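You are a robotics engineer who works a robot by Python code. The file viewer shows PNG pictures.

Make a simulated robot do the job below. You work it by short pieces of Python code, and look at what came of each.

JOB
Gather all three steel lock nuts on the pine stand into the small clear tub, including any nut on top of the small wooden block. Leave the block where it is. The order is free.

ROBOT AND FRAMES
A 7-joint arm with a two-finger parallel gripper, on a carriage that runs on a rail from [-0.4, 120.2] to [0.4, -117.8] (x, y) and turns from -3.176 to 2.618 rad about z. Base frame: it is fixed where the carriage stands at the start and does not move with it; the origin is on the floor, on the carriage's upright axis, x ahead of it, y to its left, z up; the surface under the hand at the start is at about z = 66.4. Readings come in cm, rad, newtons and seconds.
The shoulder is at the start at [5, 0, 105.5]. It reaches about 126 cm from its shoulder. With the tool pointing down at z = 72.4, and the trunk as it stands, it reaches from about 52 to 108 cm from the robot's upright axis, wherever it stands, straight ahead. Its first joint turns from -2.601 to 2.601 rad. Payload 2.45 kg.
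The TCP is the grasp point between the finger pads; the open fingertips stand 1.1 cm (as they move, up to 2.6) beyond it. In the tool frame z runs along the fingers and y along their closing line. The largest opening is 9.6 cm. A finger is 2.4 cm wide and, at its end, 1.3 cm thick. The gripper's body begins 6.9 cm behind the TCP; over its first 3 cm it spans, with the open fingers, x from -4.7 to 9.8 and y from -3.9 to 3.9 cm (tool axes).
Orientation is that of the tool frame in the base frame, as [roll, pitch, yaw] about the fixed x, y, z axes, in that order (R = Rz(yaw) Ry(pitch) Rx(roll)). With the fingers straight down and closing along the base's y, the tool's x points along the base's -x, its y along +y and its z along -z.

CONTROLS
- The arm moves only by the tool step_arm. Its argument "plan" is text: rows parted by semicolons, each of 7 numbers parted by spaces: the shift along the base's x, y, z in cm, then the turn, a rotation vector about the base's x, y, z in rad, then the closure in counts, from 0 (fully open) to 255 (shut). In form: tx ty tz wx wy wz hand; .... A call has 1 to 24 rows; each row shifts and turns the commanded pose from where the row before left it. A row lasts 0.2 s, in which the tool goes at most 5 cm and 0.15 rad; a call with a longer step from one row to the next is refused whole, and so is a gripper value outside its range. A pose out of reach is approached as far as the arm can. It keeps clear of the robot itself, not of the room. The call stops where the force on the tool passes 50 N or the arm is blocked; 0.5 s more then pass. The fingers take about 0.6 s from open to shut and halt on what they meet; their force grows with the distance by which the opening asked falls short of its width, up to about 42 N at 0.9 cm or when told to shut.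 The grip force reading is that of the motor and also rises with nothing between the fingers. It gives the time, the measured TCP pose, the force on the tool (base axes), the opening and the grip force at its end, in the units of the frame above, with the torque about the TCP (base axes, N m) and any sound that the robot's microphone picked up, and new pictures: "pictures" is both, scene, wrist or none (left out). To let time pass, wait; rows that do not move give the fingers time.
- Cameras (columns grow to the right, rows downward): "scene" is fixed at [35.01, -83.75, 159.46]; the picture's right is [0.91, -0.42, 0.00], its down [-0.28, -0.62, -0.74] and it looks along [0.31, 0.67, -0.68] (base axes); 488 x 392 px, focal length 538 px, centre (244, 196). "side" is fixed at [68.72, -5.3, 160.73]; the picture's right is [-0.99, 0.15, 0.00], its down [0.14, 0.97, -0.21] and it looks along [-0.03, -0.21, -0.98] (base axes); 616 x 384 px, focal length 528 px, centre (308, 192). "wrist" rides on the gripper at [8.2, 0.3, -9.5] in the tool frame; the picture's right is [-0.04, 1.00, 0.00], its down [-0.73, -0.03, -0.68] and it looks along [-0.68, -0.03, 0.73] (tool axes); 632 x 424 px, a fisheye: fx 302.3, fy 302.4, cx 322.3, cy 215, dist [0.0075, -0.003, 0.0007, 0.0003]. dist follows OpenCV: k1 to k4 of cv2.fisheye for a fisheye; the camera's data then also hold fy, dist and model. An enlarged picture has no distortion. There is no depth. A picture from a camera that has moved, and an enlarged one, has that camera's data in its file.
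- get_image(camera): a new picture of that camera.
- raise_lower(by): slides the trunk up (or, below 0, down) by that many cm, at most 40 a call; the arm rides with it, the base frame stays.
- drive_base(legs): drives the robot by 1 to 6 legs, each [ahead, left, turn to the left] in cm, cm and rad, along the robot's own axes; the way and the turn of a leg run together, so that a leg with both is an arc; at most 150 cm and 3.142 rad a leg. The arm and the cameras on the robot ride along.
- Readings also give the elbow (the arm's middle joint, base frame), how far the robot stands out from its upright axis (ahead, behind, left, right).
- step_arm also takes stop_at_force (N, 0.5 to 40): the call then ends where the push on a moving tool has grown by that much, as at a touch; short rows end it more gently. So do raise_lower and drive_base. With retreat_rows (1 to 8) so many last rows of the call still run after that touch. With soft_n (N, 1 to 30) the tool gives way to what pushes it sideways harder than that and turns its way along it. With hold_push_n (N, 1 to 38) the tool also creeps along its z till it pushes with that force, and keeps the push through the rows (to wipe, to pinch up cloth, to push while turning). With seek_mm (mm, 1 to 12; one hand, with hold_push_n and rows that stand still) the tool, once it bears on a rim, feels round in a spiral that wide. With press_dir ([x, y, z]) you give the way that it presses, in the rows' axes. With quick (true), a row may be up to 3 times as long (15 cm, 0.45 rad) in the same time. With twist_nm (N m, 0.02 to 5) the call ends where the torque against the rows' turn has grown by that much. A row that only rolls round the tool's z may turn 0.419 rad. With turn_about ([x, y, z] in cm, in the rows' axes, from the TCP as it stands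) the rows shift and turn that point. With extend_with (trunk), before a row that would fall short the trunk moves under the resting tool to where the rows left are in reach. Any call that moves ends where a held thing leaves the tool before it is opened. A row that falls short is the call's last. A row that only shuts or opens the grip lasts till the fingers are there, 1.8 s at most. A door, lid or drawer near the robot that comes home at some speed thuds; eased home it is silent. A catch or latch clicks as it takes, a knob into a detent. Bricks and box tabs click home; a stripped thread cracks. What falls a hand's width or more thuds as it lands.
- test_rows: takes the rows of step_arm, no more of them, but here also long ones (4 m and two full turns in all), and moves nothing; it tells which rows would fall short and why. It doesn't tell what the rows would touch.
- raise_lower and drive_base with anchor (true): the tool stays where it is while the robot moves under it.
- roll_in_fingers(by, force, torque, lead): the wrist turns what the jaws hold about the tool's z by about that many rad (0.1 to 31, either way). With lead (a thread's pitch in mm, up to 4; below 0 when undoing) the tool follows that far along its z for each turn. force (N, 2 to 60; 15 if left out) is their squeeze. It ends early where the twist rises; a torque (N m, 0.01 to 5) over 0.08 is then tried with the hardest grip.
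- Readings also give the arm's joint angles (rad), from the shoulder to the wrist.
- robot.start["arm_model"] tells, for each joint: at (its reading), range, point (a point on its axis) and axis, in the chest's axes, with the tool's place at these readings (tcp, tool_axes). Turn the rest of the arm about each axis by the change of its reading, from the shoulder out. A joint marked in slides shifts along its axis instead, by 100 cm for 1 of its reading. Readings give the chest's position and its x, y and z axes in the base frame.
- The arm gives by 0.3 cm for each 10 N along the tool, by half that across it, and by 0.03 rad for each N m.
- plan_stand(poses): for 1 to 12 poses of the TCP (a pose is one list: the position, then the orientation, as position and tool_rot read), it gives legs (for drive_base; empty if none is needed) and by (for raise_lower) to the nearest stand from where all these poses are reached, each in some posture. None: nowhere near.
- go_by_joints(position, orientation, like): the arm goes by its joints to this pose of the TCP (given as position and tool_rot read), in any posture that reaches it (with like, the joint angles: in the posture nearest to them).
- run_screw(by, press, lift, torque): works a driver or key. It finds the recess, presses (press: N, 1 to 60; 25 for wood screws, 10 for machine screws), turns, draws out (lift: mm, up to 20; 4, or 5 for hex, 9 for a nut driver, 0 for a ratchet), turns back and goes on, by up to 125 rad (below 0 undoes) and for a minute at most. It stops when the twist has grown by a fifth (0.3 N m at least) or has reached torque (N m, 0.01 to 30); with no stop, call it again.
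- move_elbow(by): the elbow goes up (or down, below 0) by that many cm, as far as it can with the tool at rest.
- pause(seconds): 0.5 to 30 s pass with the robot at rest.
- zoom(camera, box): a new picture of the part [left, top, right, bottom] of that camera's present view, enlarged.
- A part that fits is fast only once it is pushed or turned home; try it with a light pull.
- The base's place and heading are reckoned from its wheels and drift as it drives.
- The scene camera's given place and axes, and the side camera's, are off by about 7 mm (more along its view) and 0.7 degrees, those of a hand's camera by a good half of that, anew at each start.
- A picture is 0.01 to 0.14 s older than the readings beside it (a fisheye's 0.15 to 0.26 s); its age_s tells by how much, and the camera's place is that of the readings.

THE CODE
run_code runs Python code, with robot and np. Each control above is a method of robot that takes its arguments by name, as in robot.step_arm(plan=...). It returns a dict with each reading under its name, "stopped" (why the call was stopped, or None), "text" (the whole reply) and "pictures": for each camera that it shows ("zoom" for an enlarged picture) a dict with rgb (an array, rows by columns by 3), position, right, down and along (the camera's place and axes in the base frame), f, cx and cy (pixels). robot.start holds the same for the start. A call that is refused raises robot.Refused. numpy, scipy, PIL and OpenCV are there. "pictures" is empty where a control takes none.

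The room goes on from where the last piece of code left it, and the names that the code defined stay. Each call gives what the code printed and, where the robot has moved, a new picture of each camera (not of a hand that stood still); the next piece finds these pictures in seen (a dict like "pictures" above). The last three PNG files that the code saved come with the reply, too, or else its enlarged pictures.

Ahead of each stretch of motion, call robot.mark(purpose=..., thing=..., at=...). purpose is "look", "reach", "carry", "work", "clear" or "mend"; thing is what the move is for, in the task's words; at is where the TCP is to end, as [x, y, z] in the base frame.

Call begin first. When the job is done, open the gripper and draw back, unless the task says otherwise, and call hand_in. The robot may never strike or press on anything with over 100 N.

Request:
begin()

```text
The code runs in /workdir/runs/start0.
time: 0.0
position: [75.42, 10.38, 96.3]
tool_rot: [3.141, 0.0, -3.141]
wrist_force: [0.0, -0.1, 0.0]
wrist_torque: [0.0, -0.02, 0.0]
width: 9.62
grasp_force: 0.1
joint angles: [-0.145, 1.744, 0.152, 0.11, 0.0, -1.744, 0.145]
elbow: [65.78, 9.21, 116.12]
trunk travel left (down, up): [-56.0, 15.0]
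robot x, y, heading: [0.18, -0.08, 0.003]
stands out: [80.1, 26.7, 141.3, 138.8]
chest position: [0.1, 0.04, 105.46]
chest axes: [[1.0, 0.0, 0.0], [0.0, 1.0, 0.0], [0.0, 0.0, 1.0]]
at 0 s; pictures: scene, wrist, side
```

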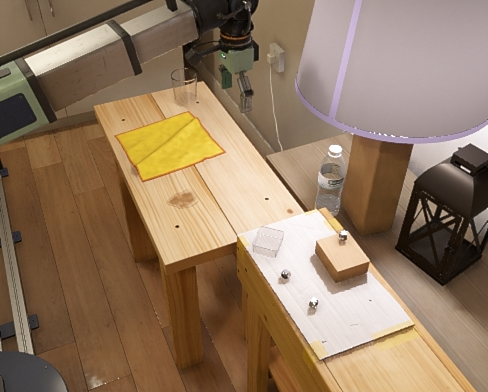

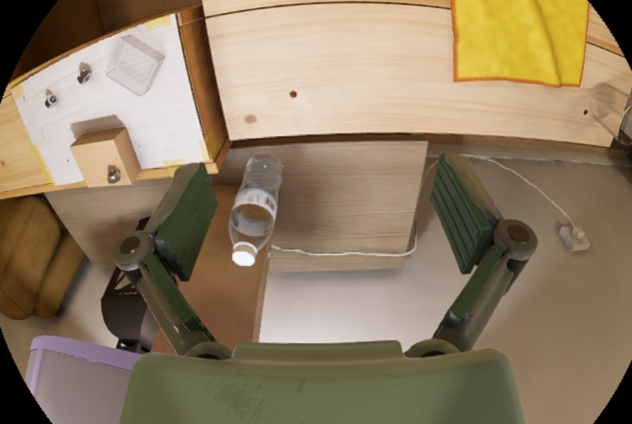

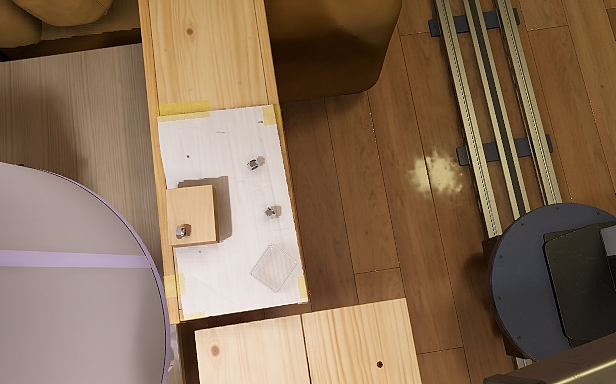

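```python
from PIL import Image
print(robot.start.keys())
print(robot.start['text'])
print(robot.start['arm_model'])
for k,p in robot.start['pictures'].items():
    print(k,{a:b for a,b in p.items() if a!='rgb'})
z1=robot.zoom(camera='side',box=[150,130,330,320])
z2=robot.zoom(camera='scene',box=[230,195,400,335])
z3=robot.zoom(camera='wrist',box=[10,10,230,210])
for z in (z1,z2,z3):
    print(z['text']); print({a:(b if a!='rgb' else b.shape) for a,b in z['pictures']['zoom'].items()})
```

```text
dict_keys(['stopped', 'text', 'time', 'position', 'tool_rot', 'wrist_force', 'wrist_torque', 'width', 'grasp_force', 'joint angles', 'elbow', 'trunk travel left (down, up)', 'robot x, y, heading', 'stands out', 'chest position', 'chest axes', 'pictures', 'arm_model'])
time: 0.0
position: [75.42, 10.38, 96.3]
tool_rot: [3.141, 0.0, -3.141]
wrist_force: [0.0, -0.1, 0.0]
wrist_torque: [0.0, -0.02, 0.0]
width: 9.62
grasp_force: 0.1
joint angles: [-0.145, 1.744, 0.152, 0.11, 0.0, -1.744, 0.145]
elbow: [65.78, 9.21, 116.12]
trunk travel left (down, up): [-56.0, 15.0]
robot x, y, heading: [0.18, -0.08, 0.003]
stands out: [80.1, 26.7, 141.3, 138.8]
chest position: [0.1, 0.04, 105.46]
chest axes: [[1.0, 0.0, 0.0], [0.0, 1.0, 0.0], [0.0, 0.0, 1.0]]
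{'at': [-0.14539, 1.74393, 0.15167, 0.11065, 0.0, -1.74393, 0.14556], 'range': [[-2.56563, 2.56563], [0.66323, 2.40855], [0.0, 0.29671], [0.0, 0.29671], [-2.86234, 2.86234], [-2.00713, 2.00713], [-3.00197, 3.00197]], 'point': [[5.0, 0.0, -13.0], [5.0, 0.0, 0.0], [52.92, 7.02, 8.47], [65.66, 8.88, 10.72], [65.66, 8.88, 10.72], [75.4, 10.31, 12.45], [75.4, 10.31, 5.95]], 'axis': [[0.0, 0.0, -1.0], [0.1449, -0.9895, 0.0], [0.9747, 0.1427, 0.1723], [0.9747, 0.1427, 0.1723], [0.9747, 0.1427, 0.1723], [0.1449, -0.9895, 0.0], [0.0, 0.0, -1.0]], 'slides': [False, False, True, True, False, False, False], 'tcp': [75.41, 10.31, -9.21], 'tool_axes': [[-1.0, 0.0001, 0.0], [0.0001, 1.0, 0.0], [0.0, 0.0, -1.0]]}
scene {'position': array([ 35.01, -83.75, 159.46]), 'right': array([ 0.9083, -0.4184,  0.    ]), 'down': array([-0.2835, -0.6155, -0.7354]), 'along': array([ 0.3077,  0.6679, -0.6777]), 'f': 538.5, 'cx': 244.0, 'cy': 196.0, 'age_s': 0.081}
wrist {'position': array([ 67.05,  10.73, 105.78]), 'right': array([ 4.030e-02,  9.992e-01, -4.000e-04]), 'down': array([ 0.733 , -0.0293,  0.6796]), 'along': array([ 0.6791, -0.0277, -0.7335]), 'f': 302.3, 'cx': 322.3, 'cy': 215.0, 'fy': 302.4, 'dist': array([ 0.0075, -0.003 ,  0.0007,  0.0003]), 'model': 'fisheye', 'age_s': 0.214}
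side {'position': array([ 68.72,  -5.3 , 160.73]), 'right': array([-0.9892,  0.1464,  0.    ]), 'down': array([ 0.1432,  0.9677, -0.2076]), 'along': array([-0.0304, -0.2053, -0.9782]), 'f': 527.5, 'cx': 308.0, 'cy': 192.0, 'age_s': 0.071}
2.02 times; it has an f, cx and cy of its own
{'position': array([ 68.72,  -5.3 , 160.73]), 'right': array([-0.9892,  0.1464,  0.    ]), 'down': array([ 0.1432,  0.9677, -0.2076]), 'along': array([-0.0304, -0.2053, -0.9782]), 'f': 1066.1, 'cx': 445.4, 'cy': 125.3, 'age_s': 0.071, 'rgb': (384, 616, 3)}
2.80 times; it has an f, cx and cy of its own
{'position': array([ 35.01, -83.75, 159.46]), 'right': array([ 0.9083, -0.4184,  0.    ]), 'down': array([-0.2835, -0.6155, -0.7354]), 'along': array([ 0.3077,  0.6679, -0.6777]), 'f': 1507.8, 'cx': 45.2, 'cy': 2.8, 'age_s': 0.081, 'rgb': (392, 488, 3)}
0.98 times; it has an f, cx and cy of its own
{'position': array([ 67.05,  10.73, 105.78]), 'right': array([ 4.030e-02,  9.992e-01, -4.000e-04]), 'down': array([ 0.733 , -0.0293,  0.6796]), 'along': array([ 0.6791, -0.0277, -0.7335]), 'f': 297.0, 'cx': 636.9, 'cy': 636.9, 'age_s': 0.214, 'rgb': (632, 632, 3)}
at 0 s; pictures: 002_zoom.png, 003_zoom.png, 004_zoom.png
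```

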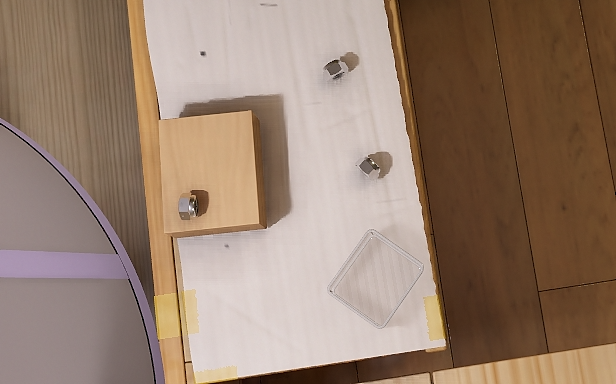

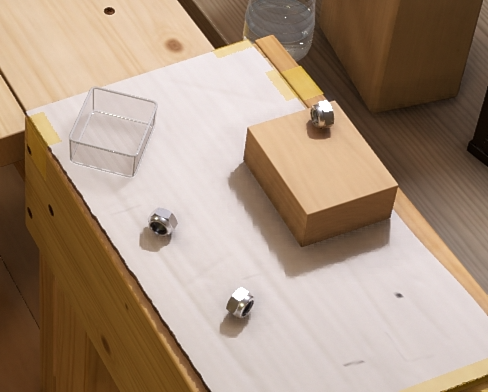

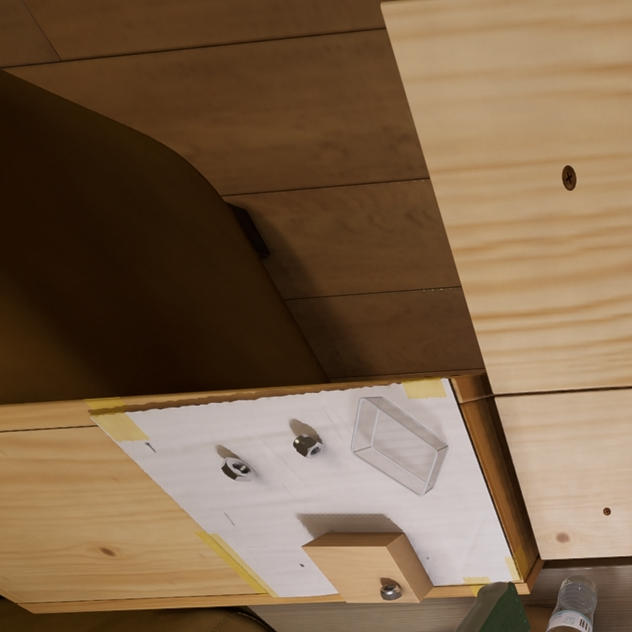

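```python
import cv2
S0=robot.start['pictures']
def ray(p,u,v):
    if p.get('model')=='fisheye':
        K=np.array([[p['f'],0,p['cx']],[0,p['fy'],p['cy']],[0,0,1.]])
        x,y=cv2.fisheye.undistortPoints(np.array([[[u,v]]],float),K,np.array(p['dist']))[0,0]
    else:
        x,y=(u-p['cx'])/p['f'],(v-p['cy'])/p['f']
    d=x*np.array(p['right'])+y*np.array(p['down'])+np.array(p['along'])
    return np.array(p['position'],float),d/np.linalg.norm(d)
def proj(p,X):
    d=np.array(X,float)-p['position']
    c=np.array([d@p['right'],d@p['down'],d@p['along']])
    if p.get('model')=='fisheye':
        r=np.hypot(c[0],c[1]);th=np.arctan2(r,c[2]);k=p['dist']
        td=th*(1+k[0]*th**2+k[1]*th**4+k[2]*th**6+k[3]*th**8)
        return np.array([p['cx']+p['f']*td*c[0]/r,p['cy']+p['fy']*td*c[1]/r])
    return np.array([p['cx']+p['f']*c[0]/c[2],p['cy']+p['f']*c[1]/c[2]])
def tri(*rays):
    A=np.zeros((3,3));b=np.zeros(3)
    for o,d in rays:
        M=np.eye(3)-np.outer(d,d);A+=M;b+=M@o
    X=np.linalg.solve(A,b)
    return X,[round(float(np.linalg.norm(np.cross(X-o,d))),2) for o,d in rays]
def onz(p,u,v,z):
    o,d=ray(p,u,v);return o+d*(z-o[2])/d[2]
def Z(cam,c,h):
    return robot.zoom(camera=cam,box=[c[0]-h,c[1]-h,c[0]+h,c[1]+h])['pictures']['zoom']
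pts={'A':{'side':(255,164),'scene':(313,303),'wrist':(51,100)},'B':{'side':(271,212),'scene':(286,274),'wrist':(84,75)},'C':{'side':(181,232),'scene':(343,236),'wrist':(114,176)}}
ZZ={}
rows=[]
for n,d in pts.items():
    print(n,tri(*[ray(S0[c],*d[c]) for c in d]), tri(*[ray(S0[c],*d[c]) for c in ('side','scene')]))
    r=[]
    for c in d:
        z=Z(c,d[c],18);ZZ[n,c]=z
        print(z['rgb'].shape,z['f'],z['cx'],z['cy'])
        im=z['rgb'];h,w=im.shape[:2];m=min(h,w)
        r.append(cv2.resize(im[(h-m)//2:(h+m)//2,(w-m)//2:(w+m)//2],(384,384)))
    rows.append(np.hstack(r))
Image.fromarray(np.vstack(rows)).save('nuts.png')
```

```text
A (array([ 74.09498581, -30.82187821,  71.18184576]), [0.49, 0.38, 0.65]) (array([ 74.55516175, -30.64479374,  70.59815773]), [0.13, 0.13])
(384, 616, 3) 5626.8 873.3 490.7
(392, 488, 3) 5863.7 -507.3 -969.1
(632, 632, 3) 1532.6 2410.1 1210.1
B (array([ 72.47691696, -21.9908096 ,  71.1428605 ]), [0.52, 0.6, 0.82]) (array([ 73.01683855, -21.764285  ,  70.56698133]), [0.26, 0.26])
(384, 616, 3) 5626.8 702.7 -21.3
(392, 488, 3) 5863.7 -213.3 -653.3
(632, 632, 3) 1844.3 2394.3 1541.5
C (array([ 87.3456068 , -20.37293772,  74.63184115]), [0.67, 0.3, 0.66]) (array([ 87.94081961, -19.96500798,  73.82098901]), [0.11, 0.11])
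(384, 616, 3) 5626.8 1662.7 -234.7
(392, 488, 3) 5863.7 -834.0 -239.6
(632, 632, 3) 2357.6 2279.8 689.2
at 0 s; pictures: nuts.png
```

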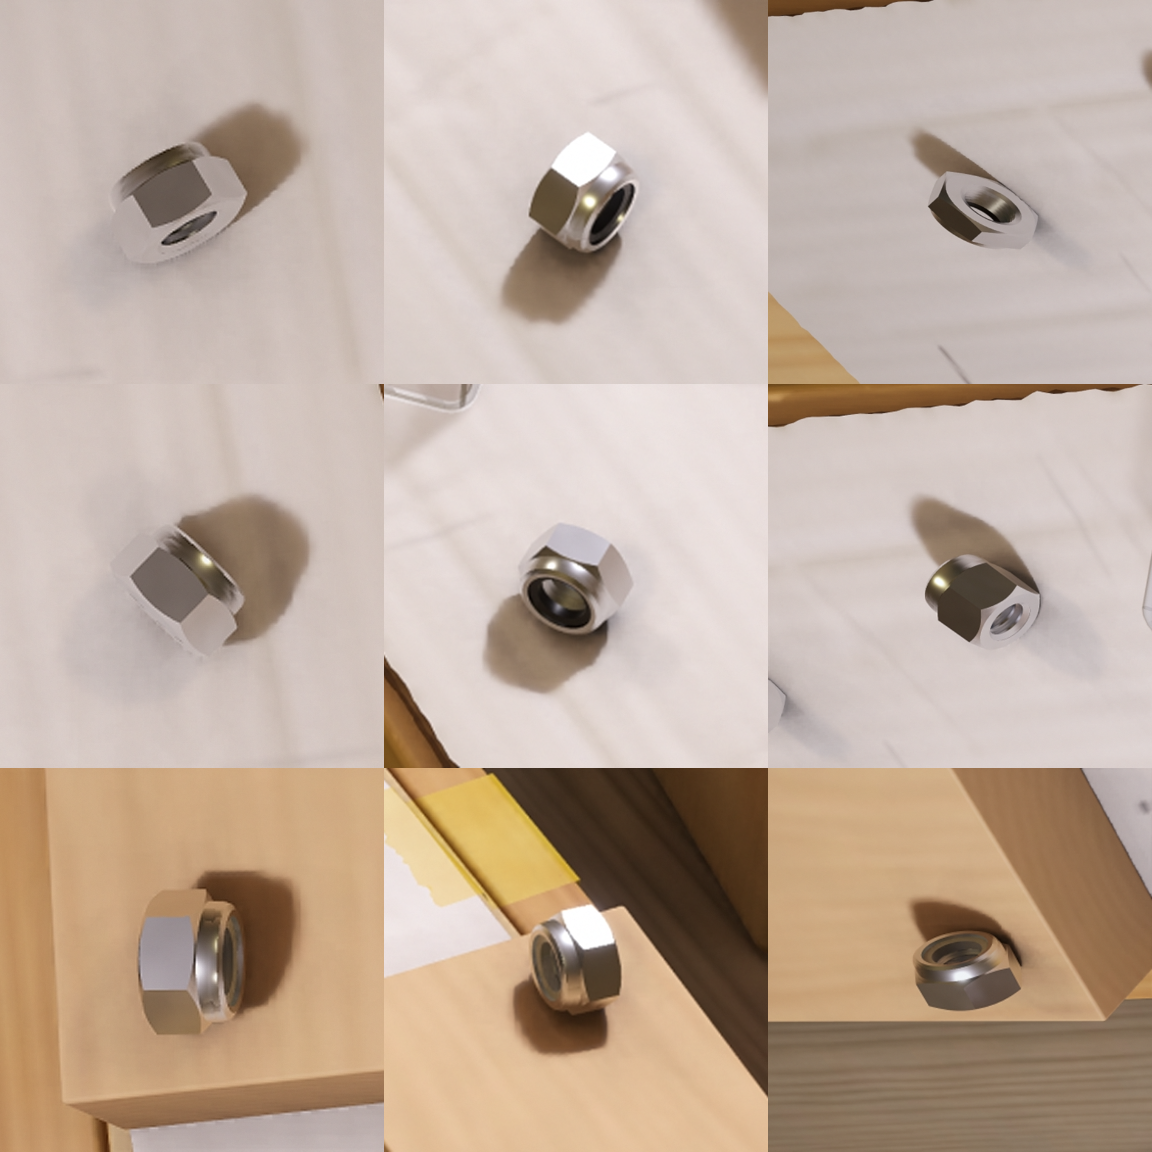

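```python
for c in S0:
    im=S0[c]['rgb'];Image.fromarray(cv2.resize(im,None,fx=2.5,fy=2.5,interpolation=cv2.INTER_CUBIC)).save(c+'_big.png')
```

```text
at 0 s; pictures: scene_big.png, wrist_big.png, side_big.png
```

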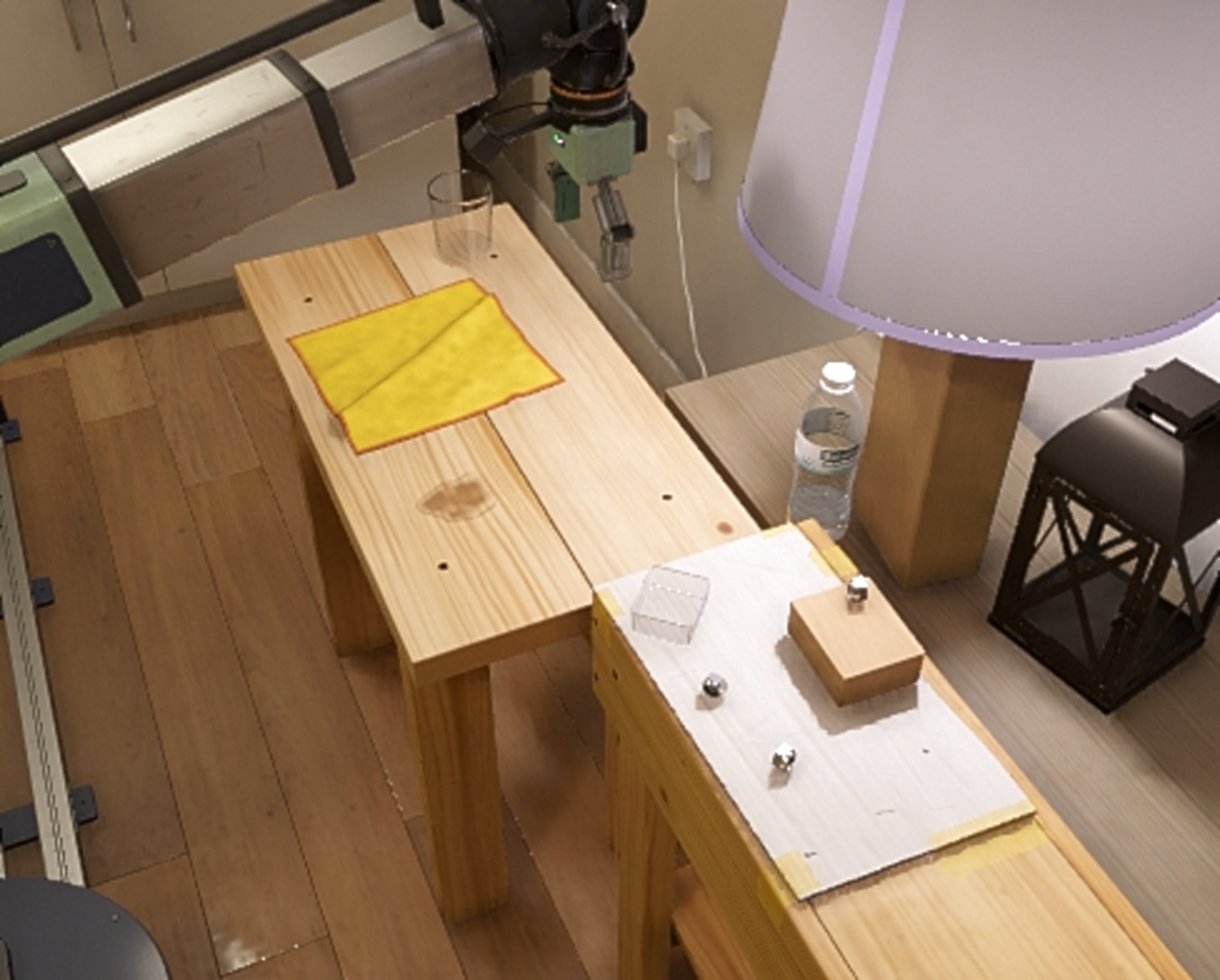

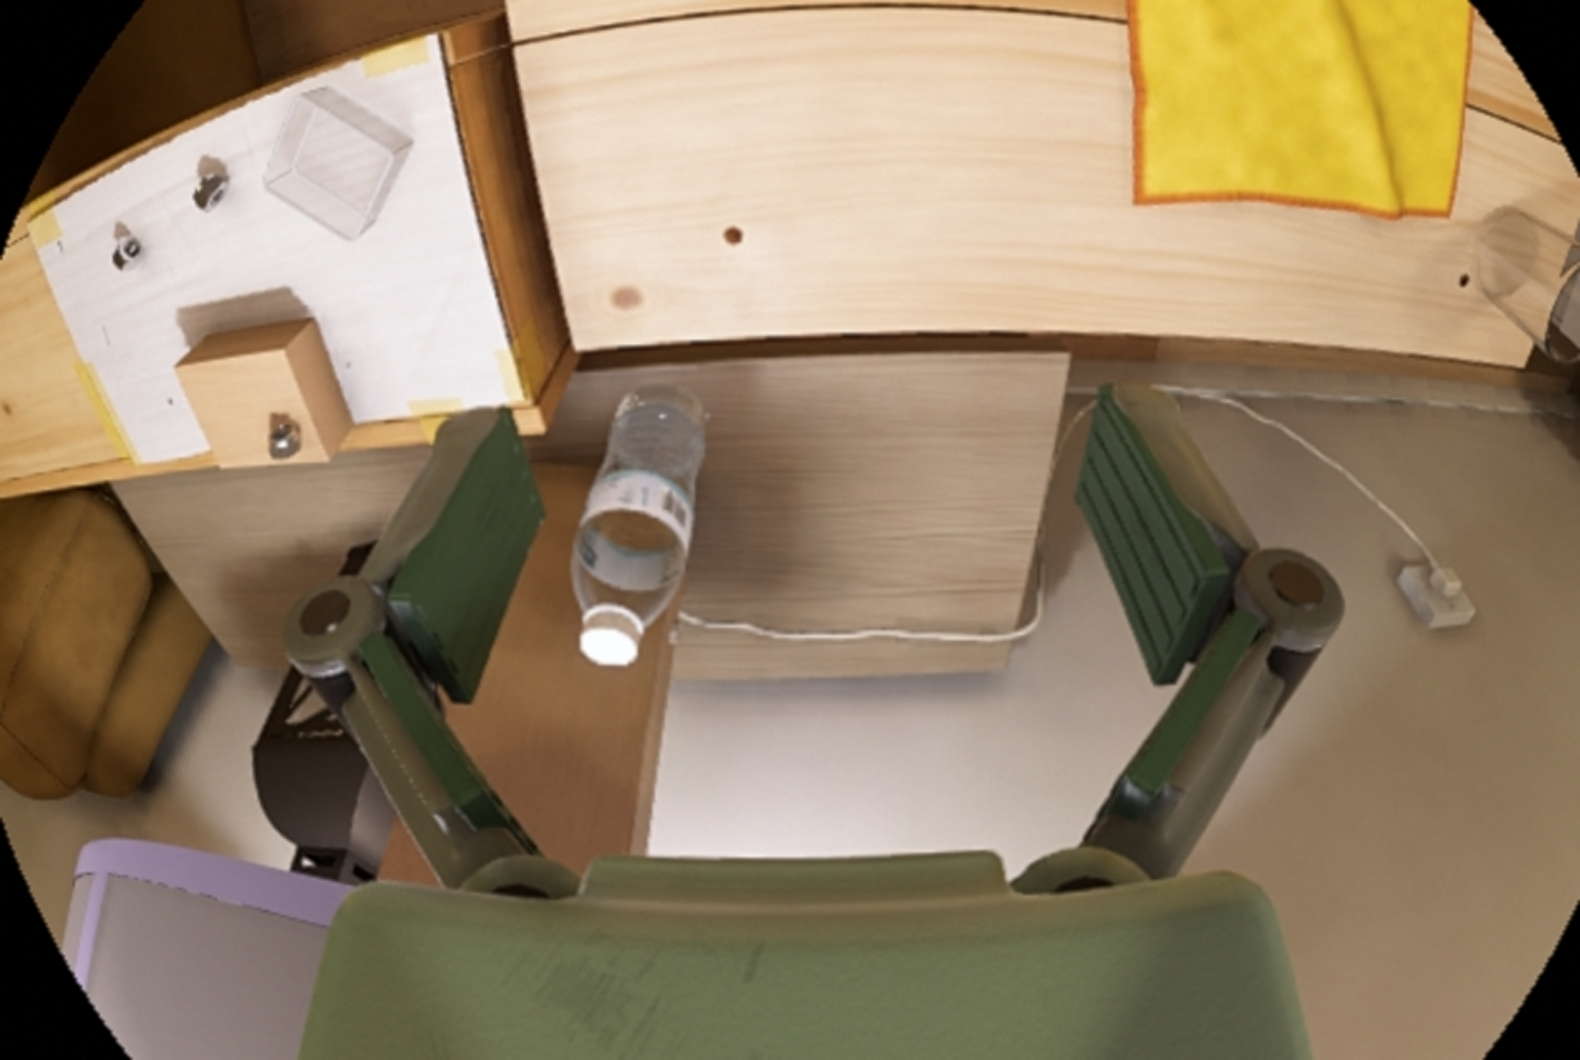

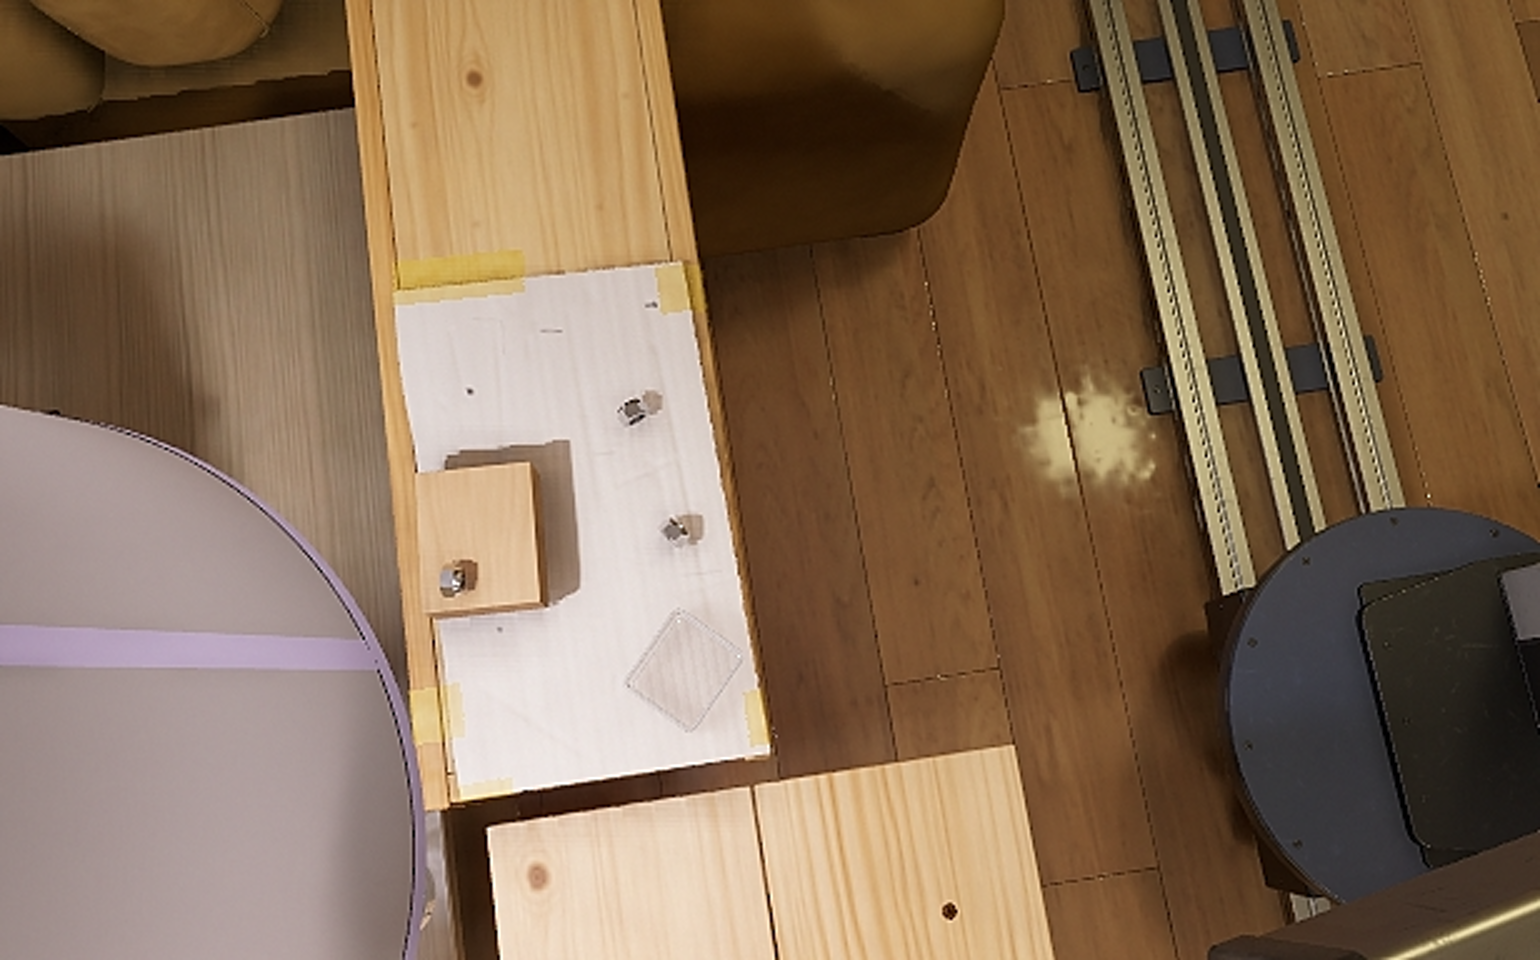

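```python
from scipy.optimize import least_squares
from scipy.spatial.transform import Rotation as Rot
sc=np.array([(738,215),(760,262),(830,315),(900,340),(970,355),(1040,359),(1120,352),(1180,333),(1219,312)])/2.5
sd=np.array([(100,422),(200,458),(280,517),(340,585),(385,660),(415,750),(426,850),(420,940)])/2.5
print('seam',tri(ray(S0['scene'],828/2.5,297/2.5),ray(S0['side'],376/2.5,656/2.5),ray(S0['wrist'],98/2.5,873/2.5)))
def res(q):
    r=[]
    for c,P in(('scene',sc),('side',sd)):
        for u,v in P:
            X=onz(S0[c],u,v,q[2]);r.append(np.hypot(X[0]-q[0],X[1]-q[1])-q[3])
    return r
o=least_squares(res,[100,-10,105,20]);print(o.x,np.round(o.fun,2))
za=robot.zoom(camera='scene',box=[160,0,300,120])['pictures']['zoom']
zb=robot.zoom(camera='scene',box=[240,215,295,270])['pictures']['zoom']
zc=robot.zoom(camera='side',box=[240,235,305,300])['pictures']['zoom']
for X in ([75.42,10.38,96.3],[75.42,10.38,103.2],[75.42,10.38,111.4],[75.42,10.38,117.9],[80.42,10.38,117.9]):print(proj(za,X))
```

```text
seam (array([ 85.27540448, -13.16810311, 101.51117322]), [0.61, 0.83, 0.67])
[105.78238829  -5.78416479  99.45444699  21.22291051] [-0.36 -0.    0.24  0.01  0.01 -0.13 -0.09 -0.1   0.17  0.07  0.07 -0.1
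 -0.14 -0.03  0.04  0.11  0.22]
[249.78991524 298.54897026]
[248.14464395 205.76829912]
[246.00391254  85.04748006]
[244.1436082  -19.85940435]
[320.89104829 -33.93336933]
at 0 s; pictures: 014_zoom.png, 015_zoom.png, 016_zoom.png
```

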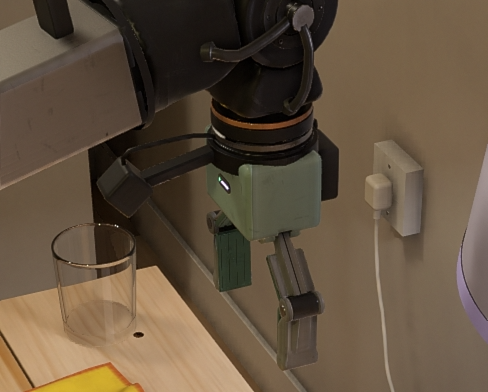

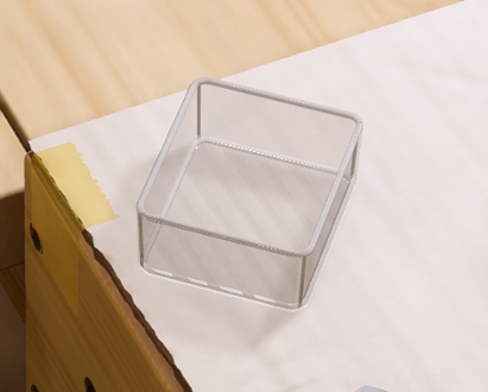

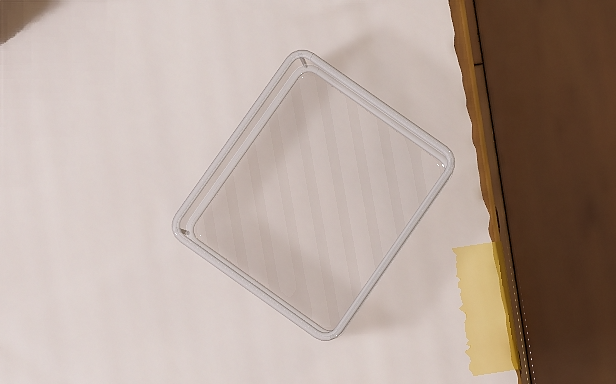

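```python
zd=robot.zoom(camera='wrist',box=[100,28,170,98])['pictures']['zoom']
ze=robot.zoom(camera='wrist',box=[60,115,150,195])['pictures']['zoom']
zf=robot.zoom(camera='side',box=[150,150,250,260])['pictures']['zoom']
zg=robot.zoom(camera='scene',box=[305,225,385,305])['pictures']['zoom']
# tub rim corners scene / side
for a,b in [((196,79),(331,338)),((362,119),(175,229)),((310,254),(300,52)),((138,213),(453,159))]:
    print(tri(ray(zb,*a),ray(zc,*b)))
for a,b in [((200,140),(329,332)),((352,176),(195,233)),((302,307),(305,72)),((141,270),(445,167))]:
    print(tri(ray(zb,*a),ray(zc,*b)))
Image.fromarray(np.hstack([zd['rgb'],ze['rgb']])).save('a.png')
Image.fromarray(zf['rgb']).save('b.png');Image.fromarray(zg['rgb']).save('c.png')
```

```text
(array([73.82415023, -8.03230907, 71.83847279]), [0.23, 0.23])
(array([ 77.81477005, -11.69537501,  71.72603638]), [0.26, 0.26])
(array([ 73.66220553, -16.13448523,  71.87050699]), [0.27, 0.27])
(array([ 69.70942106, -12.45757489,  71.87197871]), [0.2, 0.2])
(array([73.9633793 , -8.27010241, 69.18872915]), [0.18, 0.18])
(array([ 77.54720556, -11.69322357,  69.20577465]), [0.3, 0.3])
(array([ 73.70509856, -15.84639907,  69.10574517]), [0.23, 0.23])
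(array([ 69.93099915, -12.45021684,  69.13096266]), [0.13, 0.13])
at 0 s; pictures: a.png, b.png, c.png
```

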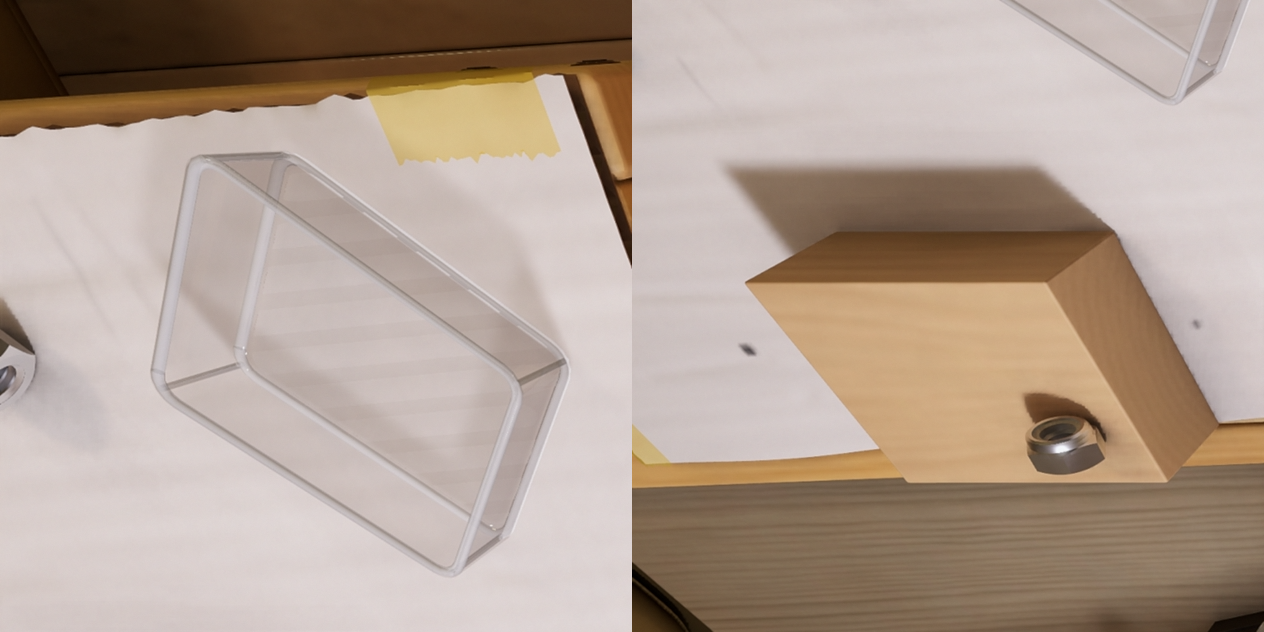

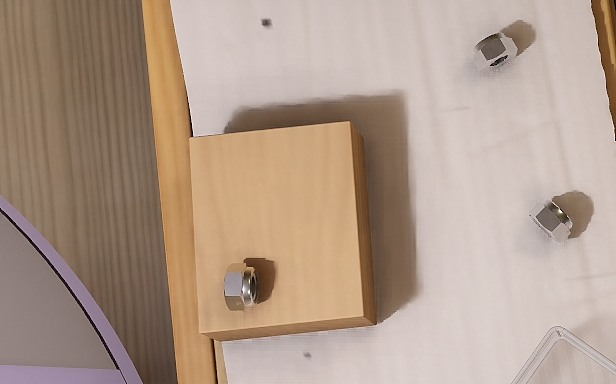

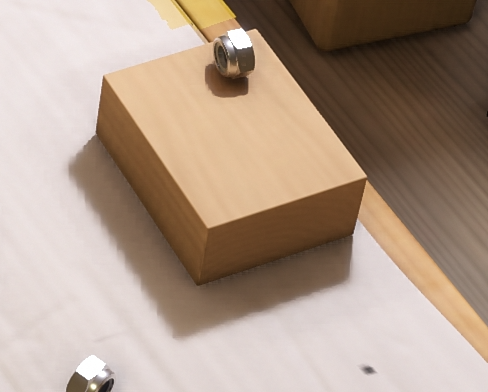

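```python
zl=robot.zoom(camera='wrist',box=[110,150,250,290])['pictures']['zoom']
zr=robot.zoom(camera='wrist',box=[410,140,550,280])['pictures']['zoom']
zs=robot.zoom(camera='scene',box=[205,60,260,120])['pictures']['zoom']
Image.fromarray(np.hstack([zl['rgb'],zr['rgb']])).save('a.png')
Image.fromarray(cv2.resize(zs['rgb'],None,fx=2,fy=2,interpolation=cv2.INTER_CUBIC)).save('b.png')
P0=np.array(robot.start['position']);R0=Rot.from_euler('xyz',robot.start['tool_rot']).as_matrix()
print(robot.start['position'],robot.start['tool_rot'])
for sy,z in((-1,zl),(1,zr)):
    for sx in(-1,1):
        X=P0+R0@np.array([sx*1.2,sy*4.81,1.1]);print(sx,sy,proj(z,X),2*proj(zs,X))
```

```text
[75.42, 10.38, 96.3] [3.141, 0.0, -3.141]
-1 -1 [543.52446415 292.5004773 ] [663.9705279  593.34014016]
1 -1 [492.7729015  152.16002591] [531.10789174 627.33313779]
-1 1 [ 42.51025622 316.26017801] [430.99787324 314.95973271]
1 1 [ 77.79651962 178.88291125] [303.72844737 345.46803406]
at 0 s; pictures: a.png, b.png
```

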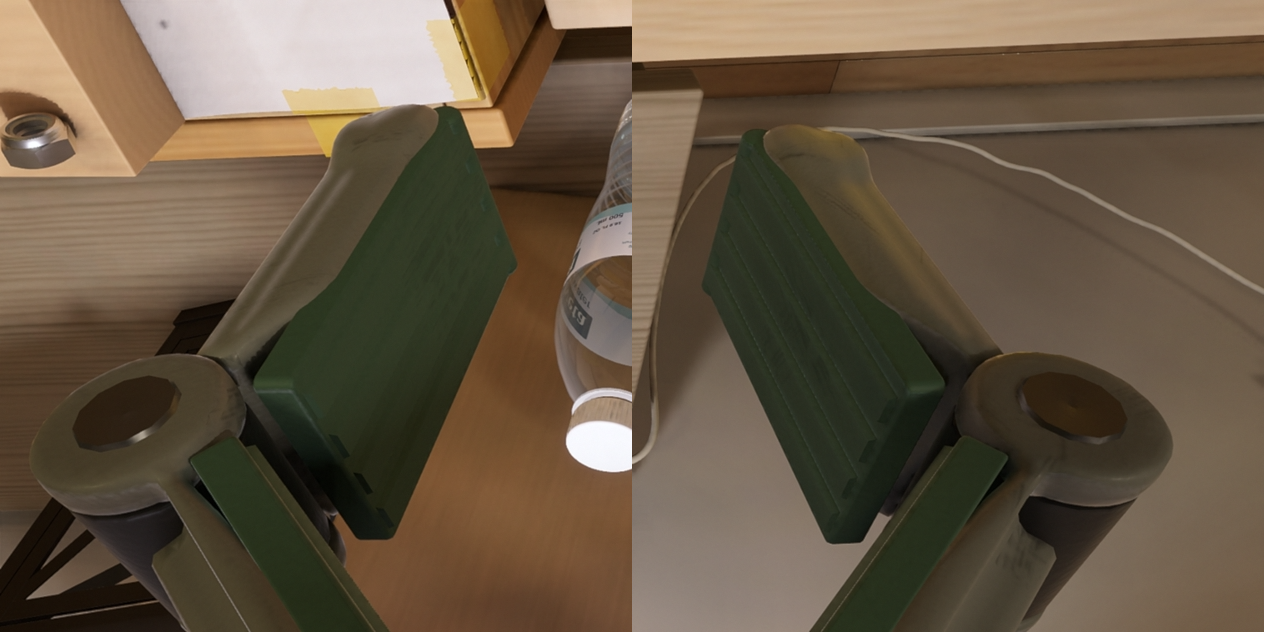

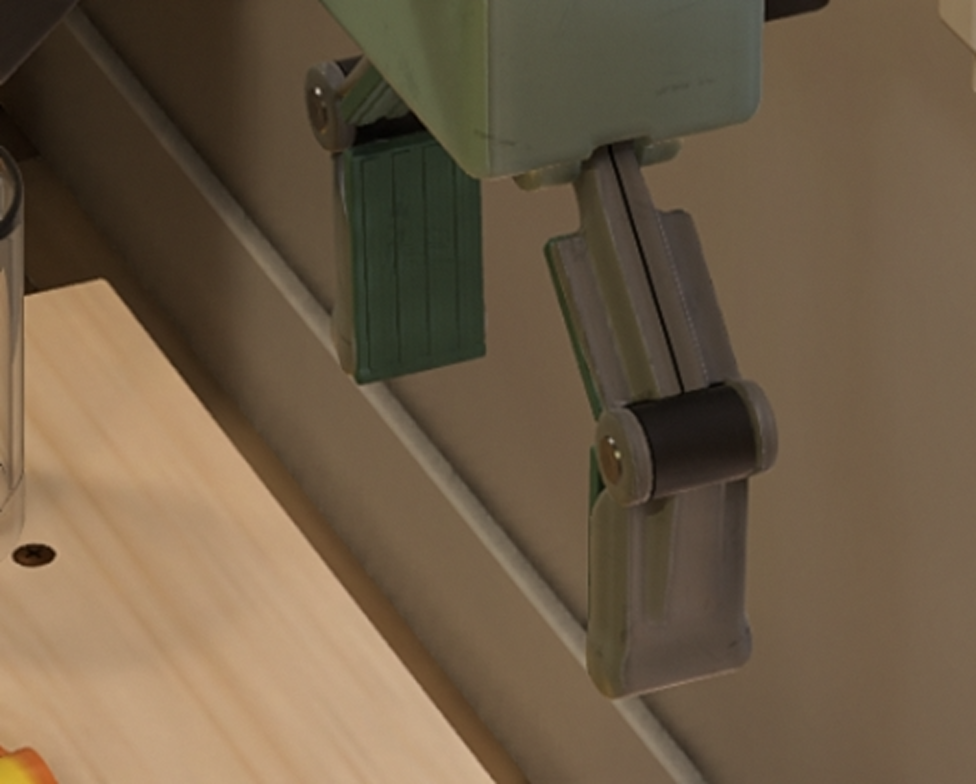

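```python
# observations: (point name, camera name, picture dict, u, v, sigma in mm at the point)
OBS=[]
def slim(p): return {k:v for k,v in p.items() if k!='rgb'}
def ob(n,c,p,u,v,s=0.5): OBS.append((n,c,slim(p),u,v,s))
for n,sd_,sc_,w_ in [('T1',(350,122),(207,229),(114,283)),('T2',(365,316),(104,76),(415,283)),('T3',(199,333),(256,29),(536,482)),('T4',(190,138),(367,179),(275,482)),
  ('B1',(363,137),(198,285),(204,232)),('B2',(377,323),(96,133),(483,233)),('B3',(216,341),None,(586,423)),('D1',(266,22),(368,370),(115,349)),('D2',(307,355),None,(564,324))]:
    if sd_: ob(n,'side',zf,*sd_)
    if sc_: ob(n,'scene',zg,*sc_)
    if w_: ob(n,'wrist',ze,*w_)
for n,a,b,c in [('R1',(196,79),(331,338),(519,385)),('R2',(362,119),(175,229),(455,574)),('R3',(310,254),(300,52),(157,383)),('R4',(138,213),(453,159),(195,158))]:
    ob(n,'scene',zb,*a,1);ob(n,'side',zc,*b,1);ob(n,'wrist',zd,*c,1)
FIX={}
for sx,sy,z,uv in [(-1,-1,zl,(517,267)),(1,-1,zl,(459,110)),(-1,1,zr,(70,287)),(1,1,zr,(112,131))]:
    n='F%d%d'%(sx,sy);FIX[n]=(P0+R0@np.array([sx*1.2,sy*4.81,1.1]),0.05);ob(n,'wrist',z,*uv,0.4)
ob('F-11','scene',zs,485/2,355/2);ob('F11','scene',zs,360/2,384/2)
CAMS=['scene','side','wrist'];CORR={c:np.zeros(6) for c in CAMS}
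def corr(p,c,q=None):
    q=CORR[c] if q is None else q
    A=np.array([p['right'],p['down'],p['along']]).T
    A2=A@Rot.from_rotvec(q[3:]).as_matrix()
    r=dict(p);r['position']=np.array(p['position'])+A@q[:3];r['right'],r['down'],r['along']=A2.T
    return r
LEVELS=[['T1','T2','T3','T4'],['B1','B2','B3','D1','D2'],['R1','R2','R3','R4']]
def BA(verbose=True):
    names=sorted({o[0] for o in OBS});X0=[]
    for n in names:
        X0.append(FIX[n][0] if n in FIX else tri(*[ray(corr(o[2],o[1]),o[3],o[4]) for o in OBS if o[0]==n])[0])
    def f(x):
        Q=x[:18].reshape(3,6);X=dict(zip(names,x[18:].reshape(-1,3)));r=[]
        for n,c,p,u,v,s in OBS:
            o,d=ray(corr(p,c,Q[CAMS.index(c)]),u,v);r+=list(np.cross(X[n]-o,d)/(s/10))
        for i,c in enumerate(CAMS):
            k=0.55 if c=='wrist' else 1
            r+=list(Q[i]/(k*np.array([.5,.5,.9,.009,.009,.009])))
        for n in FIX: r+=list((X[n]-FIX[n][0])/FIX[n][1])
        for L in LEVELS:
            zz=np.array([X[n][2] for n in L]);r+=list((zz-zz.mean())/0.05)
        return np.array(r)
    o=least_squares(f,np.r_[np.concatenate([CORR[c] for c in CAMS]),np.ravel(X0)],x_scale='jac')
    for i,c in enumerate(CAMS):CORR[c]=o.x[6*i:6*i+6]
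    sd=np.sqrt(np.diag(np.linalg.inv(o.jac.T@o.jac)))
    X=dict(zip(names,o.x[18:].reshape(-1,3)))
    if verbose:
        print('cost',o.cost,len(OBS))
        for c in CAMS:print(c,np.round(CORR[c],4))
        for i,n in enumerate(names):print(n,np.round(X[n],2),np.round(sd[18+3*i:21+3*i],2))
        e=np.linalg.norm(o.fun[:3*len(OBS)].reshape(-1,3),axis=1)
        print([(OBS[i][0],OBS[i][1],round(e[i],1)) for i in np.argsort(-e)[:5]])
    return X
X=BA()
# nut top faces in the side zooms (pixel in 384 crop -> add 116)
top={'A':[(131,195),(193,162),(212,191),(151,226)],'B':[(160,548-384),(207,595-384),(180,622-384),(130,573-384)],'C':[(146,917-768),(191,917-768),(191,990-768),(145,990-768)]}
cen={'A':{'side':(178,204),'scene':(585-384,194),'wrist':(983-768,209)},'B':{'side':(178,587-384),'scene':(574-384,579-384),'wrist':(983-768,602-384)},'C':{'side':(190,962-768),'scene':(577-384,958-768),'wrist':(967-768,970-768)}}
for n in 'ABC':
    rs=[]
    for c in CAMS:
        z=ZZ[n,c];h,w=z['rgb'].shape[:2];m=min(h,w);u,v=cen[n][c]
        u=u*m/384+(w-m)//2;v=v*m/384+(h-m)//2
        rs.append(ray(corr(z,c),u,v))
    C,e=tri(*rs);print(n,C,e)
    T=np.array([onz(corr(ZZ[n,'side'],'side'),u+116,v,C[2]+0.95) for u,v in top[n]]);print(np.round(T,2),T.mean(0))
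    for i in range(4):
        d=T[(i+1)%4]-T[i];print(round(np.linalg.norm(d),2),round(np.degrees(np.arctan2(d[1],d[0])),1))
```

```text
cost 14.921776477834037 43
scene [-0.2072 -0.1367 -0.2138  0.0043 -0.0042 -0.0096]
side [-2.008e-01 -1.275e-01  7.573e-01  4.000e-04  3.600e-03  8.000e-04]
wrist [-1.1600e-02  3.2540e-01  1.0252e+00 -2.6000e-03  1.0000e-04  2.6000e-03]
B1 [ 81.55 -27.21  70.47] [0.19 0.25 0.24]
B2 [ 81.94 -17.87  70.44] [0.17 0.19 0.24]
B3 [ 89.66 -18.22  70.43] [0.2  0.2  0.24]
D1 [ 85.71 -33.84  70.44] [0.22 0.29 0.25]
D2 [ 85.43 -16.87  70.44] [0.18 0.19 0.24]
F-1-1 [76.63  5.56 95.21] [0.04 0.04 0.04]
F-11 [76.61 15.2  95.2 ] [0.04 0.04 0.04]
F1-1 [74.22  5.57 95.2 ] [0.04 0.04 0.05]
F11 [74.21 15.2  95.19] [0.04 0.04 0.04]
R1 [73.36 -8.15 73.12] [0.13 0.15 0.21]
R2 [ 77.25 -11.74  73.11] [0.15 0.16 0.21]
R3 [ 73.16 -16.12  73.12] [0.15 0.19 0.21]
R4 [ 69.31 -12.55  73.13] [0.14 0.17 0.21]
T1 [ 81.54 -27.15  74.2 ] [0.18 0.24 0.22]
T2 [ 81.93 -17.82  74.19] [0.16 0.19 0.21]
T3 [ 89.6  -18.15  74.21] [0.19 0.19 0.22]
T4 [ 89.18 -27.54  74.19] [0.21 0.25 0.22]
[('B3', 'wrist', np.float64(1.7)), ('B3', 'side', np.float64(1.6)), ('B2', 'wrist', np.float64(1.2)), ('B2', 'side', np.float64(1.1)), ('R3', 'wrist', np.float64(1.1))]
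A [ 74.43738766 -30.3011263   71.33355872] [0.07, 0.02, 0.05]
[[ 75.09 -30.31  72.28]
 [ 74.03 -30.71  72.28]
 [ 73.79 -30.18  72.28]
 [ 74.84 -29.75  72.28]] [ 74.43825225 -30.23921789  72.28355872]
1.13 -159.3
0.58 114.7
1.13 22.5
0.61 -65.6
B [ 72.77701768 -21.5090825   71.40957989] [0.02, 0.03, 0.01]
[[ 72.95 -22.02  72.36]
 [ 72.31 -21.17  72.36]
 [ 72.79 -20.8   72.36]
 [ 73.47 -21.69  72.36]] [ 72.88166472 -21.42041198  72.35957989]
1.07 126.5
0.6 37.3
1.12 -52.9
0.62 -147.9
C [ 87.23150023 -19.83562063  75.26837664] [0.04, 0.01, 0.04]
[[ 87.61 -20.46  76.22]
 [ 86.94 -20.36  76.22]
 [ 87.05 -19.26  76.22]
 [ 87.73 -19.36  76.22]] [ 87.3352573  -19.85923894  76.21837664]
0.67 171.5
1.1 84.4
0.69 -8.5
1.1 -96.3
at 0 s; pictures: none, as the robot has not moved
```

```python
from scipy.interpolate import CubicSpline
RD=np.diag([-1.,1,-1])
def Rpsi(psi,lean=0):
    # lean>0: the wrist moves toward the tool's -x (camera side goes up)
    return Rot.from_euler('z',psi,degrees=True).as_matrix()@RD@Rot.from_euler('y',lean,degrees=True).as_matrix()
ST={'r':robot.start,'hand':0}
def cur():
    r=ST['r'];return np.array(r['position'],float),Rot.from_euler('xyz',r['tool_rot']).as_matrix()
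def bez(P,t):
    P=[np.array(p,float)[None] for p in P];t=np.asarray(t)[:,None]
    while len(P)>1:P=[a*(1-t)+b*t for a,b in zip(P[:-1],P[1:])]
    return P[0]
def sm(x): x=np.clip(x,0,1);return x*x*(3-2*x)
def path(ctrl,R1=None,hand=None,rot_win=(0,1),hand_win=(0,1),vmax=4.0,wmax=0.135,nmin=3,start=None):
    p0,Ra=cur() if start is None else start
    R1=Ra if R1 is None else R1;h0=ST['hand'];hand=h0 if hand is None else hand
    w=Rot.from_matrix(R1@Ra.T).as_rotvec()
    t=np.linspace(0,1,801);P=bez([p0]+list(ctrl),t)
    x=np.clip((t-rot_win[0])/(rot_win[1]-rot_win[0]),0,1);a=x if rot_win==(0,1) else sm(x)
    c=np.r_[0,np.cumsum((( np.linalg.norm(np.diff(P,axis=0),axis=1)/vmax)**4+(np.diff(a)*np.linalg.norm(w)/wmax)**4)**.25+1e-9)]
    n=nmin
    while True:
        k=np.arange(n);v=np.minimum(1,np.minimum(k+1,n-k)/2.6)
        if v.sum()>=c[-1]:break
        n+=1
    s=np.r_[0,np.cumsum(v)]/v.sum()*c[-1];tt=np.interp(s,c,t)
    PP=bez([p0]+list(ctrl),tt);aa=np.interp(tt,t,a)
    hh=h0+(hand-h0)*np.clip((tt-hand_win[0])/(hand_win[1]-hand_win[0]),0,1)
    rows=[np.r_[PP[i+1]-PP[i],w*(aa[i+1]-aa[i]),round(hh[i+1])] for i in range(n)]
    poses=[(PP[i],Rot.from_rotvec(w*aa[i]).as_matrix()@Ra) for i in range(n+1)]
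    return rows,poses
def txt(rows): return '; '.join(' '.join('%.4f'%x for x in r[:6])+' %d'%r[6] for r in rows)
def run(rows,**k):
    r=robot.step_arm(plan=txt(rows),**k);ST['r']=r;ST['hand']=int(rows[-1][6]);print(r['text']);return r
tgt=[74.44,-30.3,79.0]
rows,poses=path([[72.5,-15,90],tgt],Rpsi(23),hand=165,hand_win=(0.2,0.8))
print(len(rows));t=robot.test_rows(plan=txt(rows));print(t['text'])
```

```text
13
every row is in reach
at 0 s; pictures: scene, wrist, side
```

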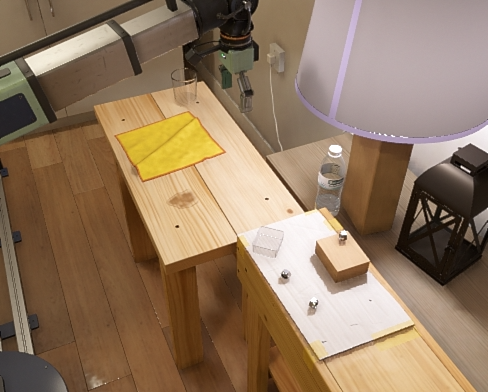

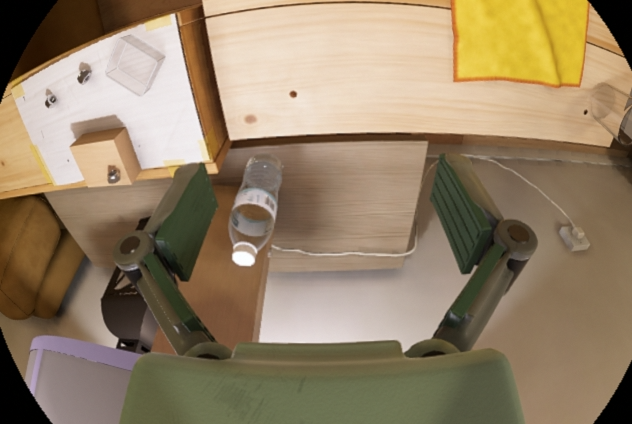

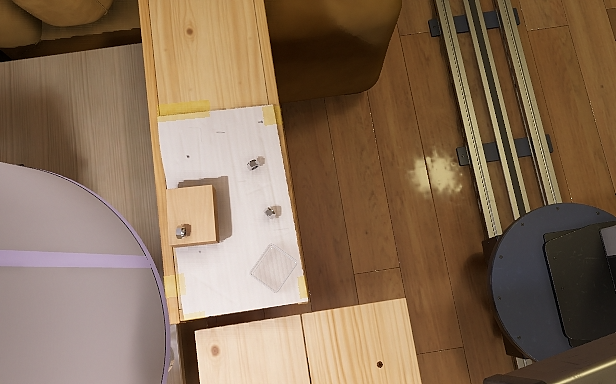

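```python
tgt=[74.44,-30.3,78.0]
rows,poses=path([[72.5,-8,93],[74.2,-29,85],tgt],Rpsi(23),hand=165,hand_win=(0.2,0.8))
robot.mark(purpose='reach',thing='steel lock nut on the pine stand (farthest from the tub)',at=tgt)
r=run(rows)
```

```text
time: 3.4
position: [74.43, -30.16, 78.2]
tool_rot: [3.14, 0.001, -2.746]
wrist_force: [-0.6, -0.9, -0.3]
wrist_torque: [0.03, 0.03, 0.0]
width: 3.36
grasp_force: 0.0
joint angles: [0.41, 1.496, 0.168, 0.133, 0.002, -1.499, -0.806]
elbow: [65.5, -26.17, 100.64]
joints allow a turn about the tool's z of: [3.665, -2.094]
trunk travel left (down, up): [-56.0, 15.0]
robot x, y, heading: [0.18, -0.08, 0.003]
stands out: [79.4, 26.7, 141.3, 138.8]
chest position: [0.1, 0.04, 105.46]
chest axes: [[1.0, 0.0, 0.0], [0.0, 1.0, 0.0], [0.0, 0.0, 1.0]]
at 3 s; pictures: scene, wrist, side
```

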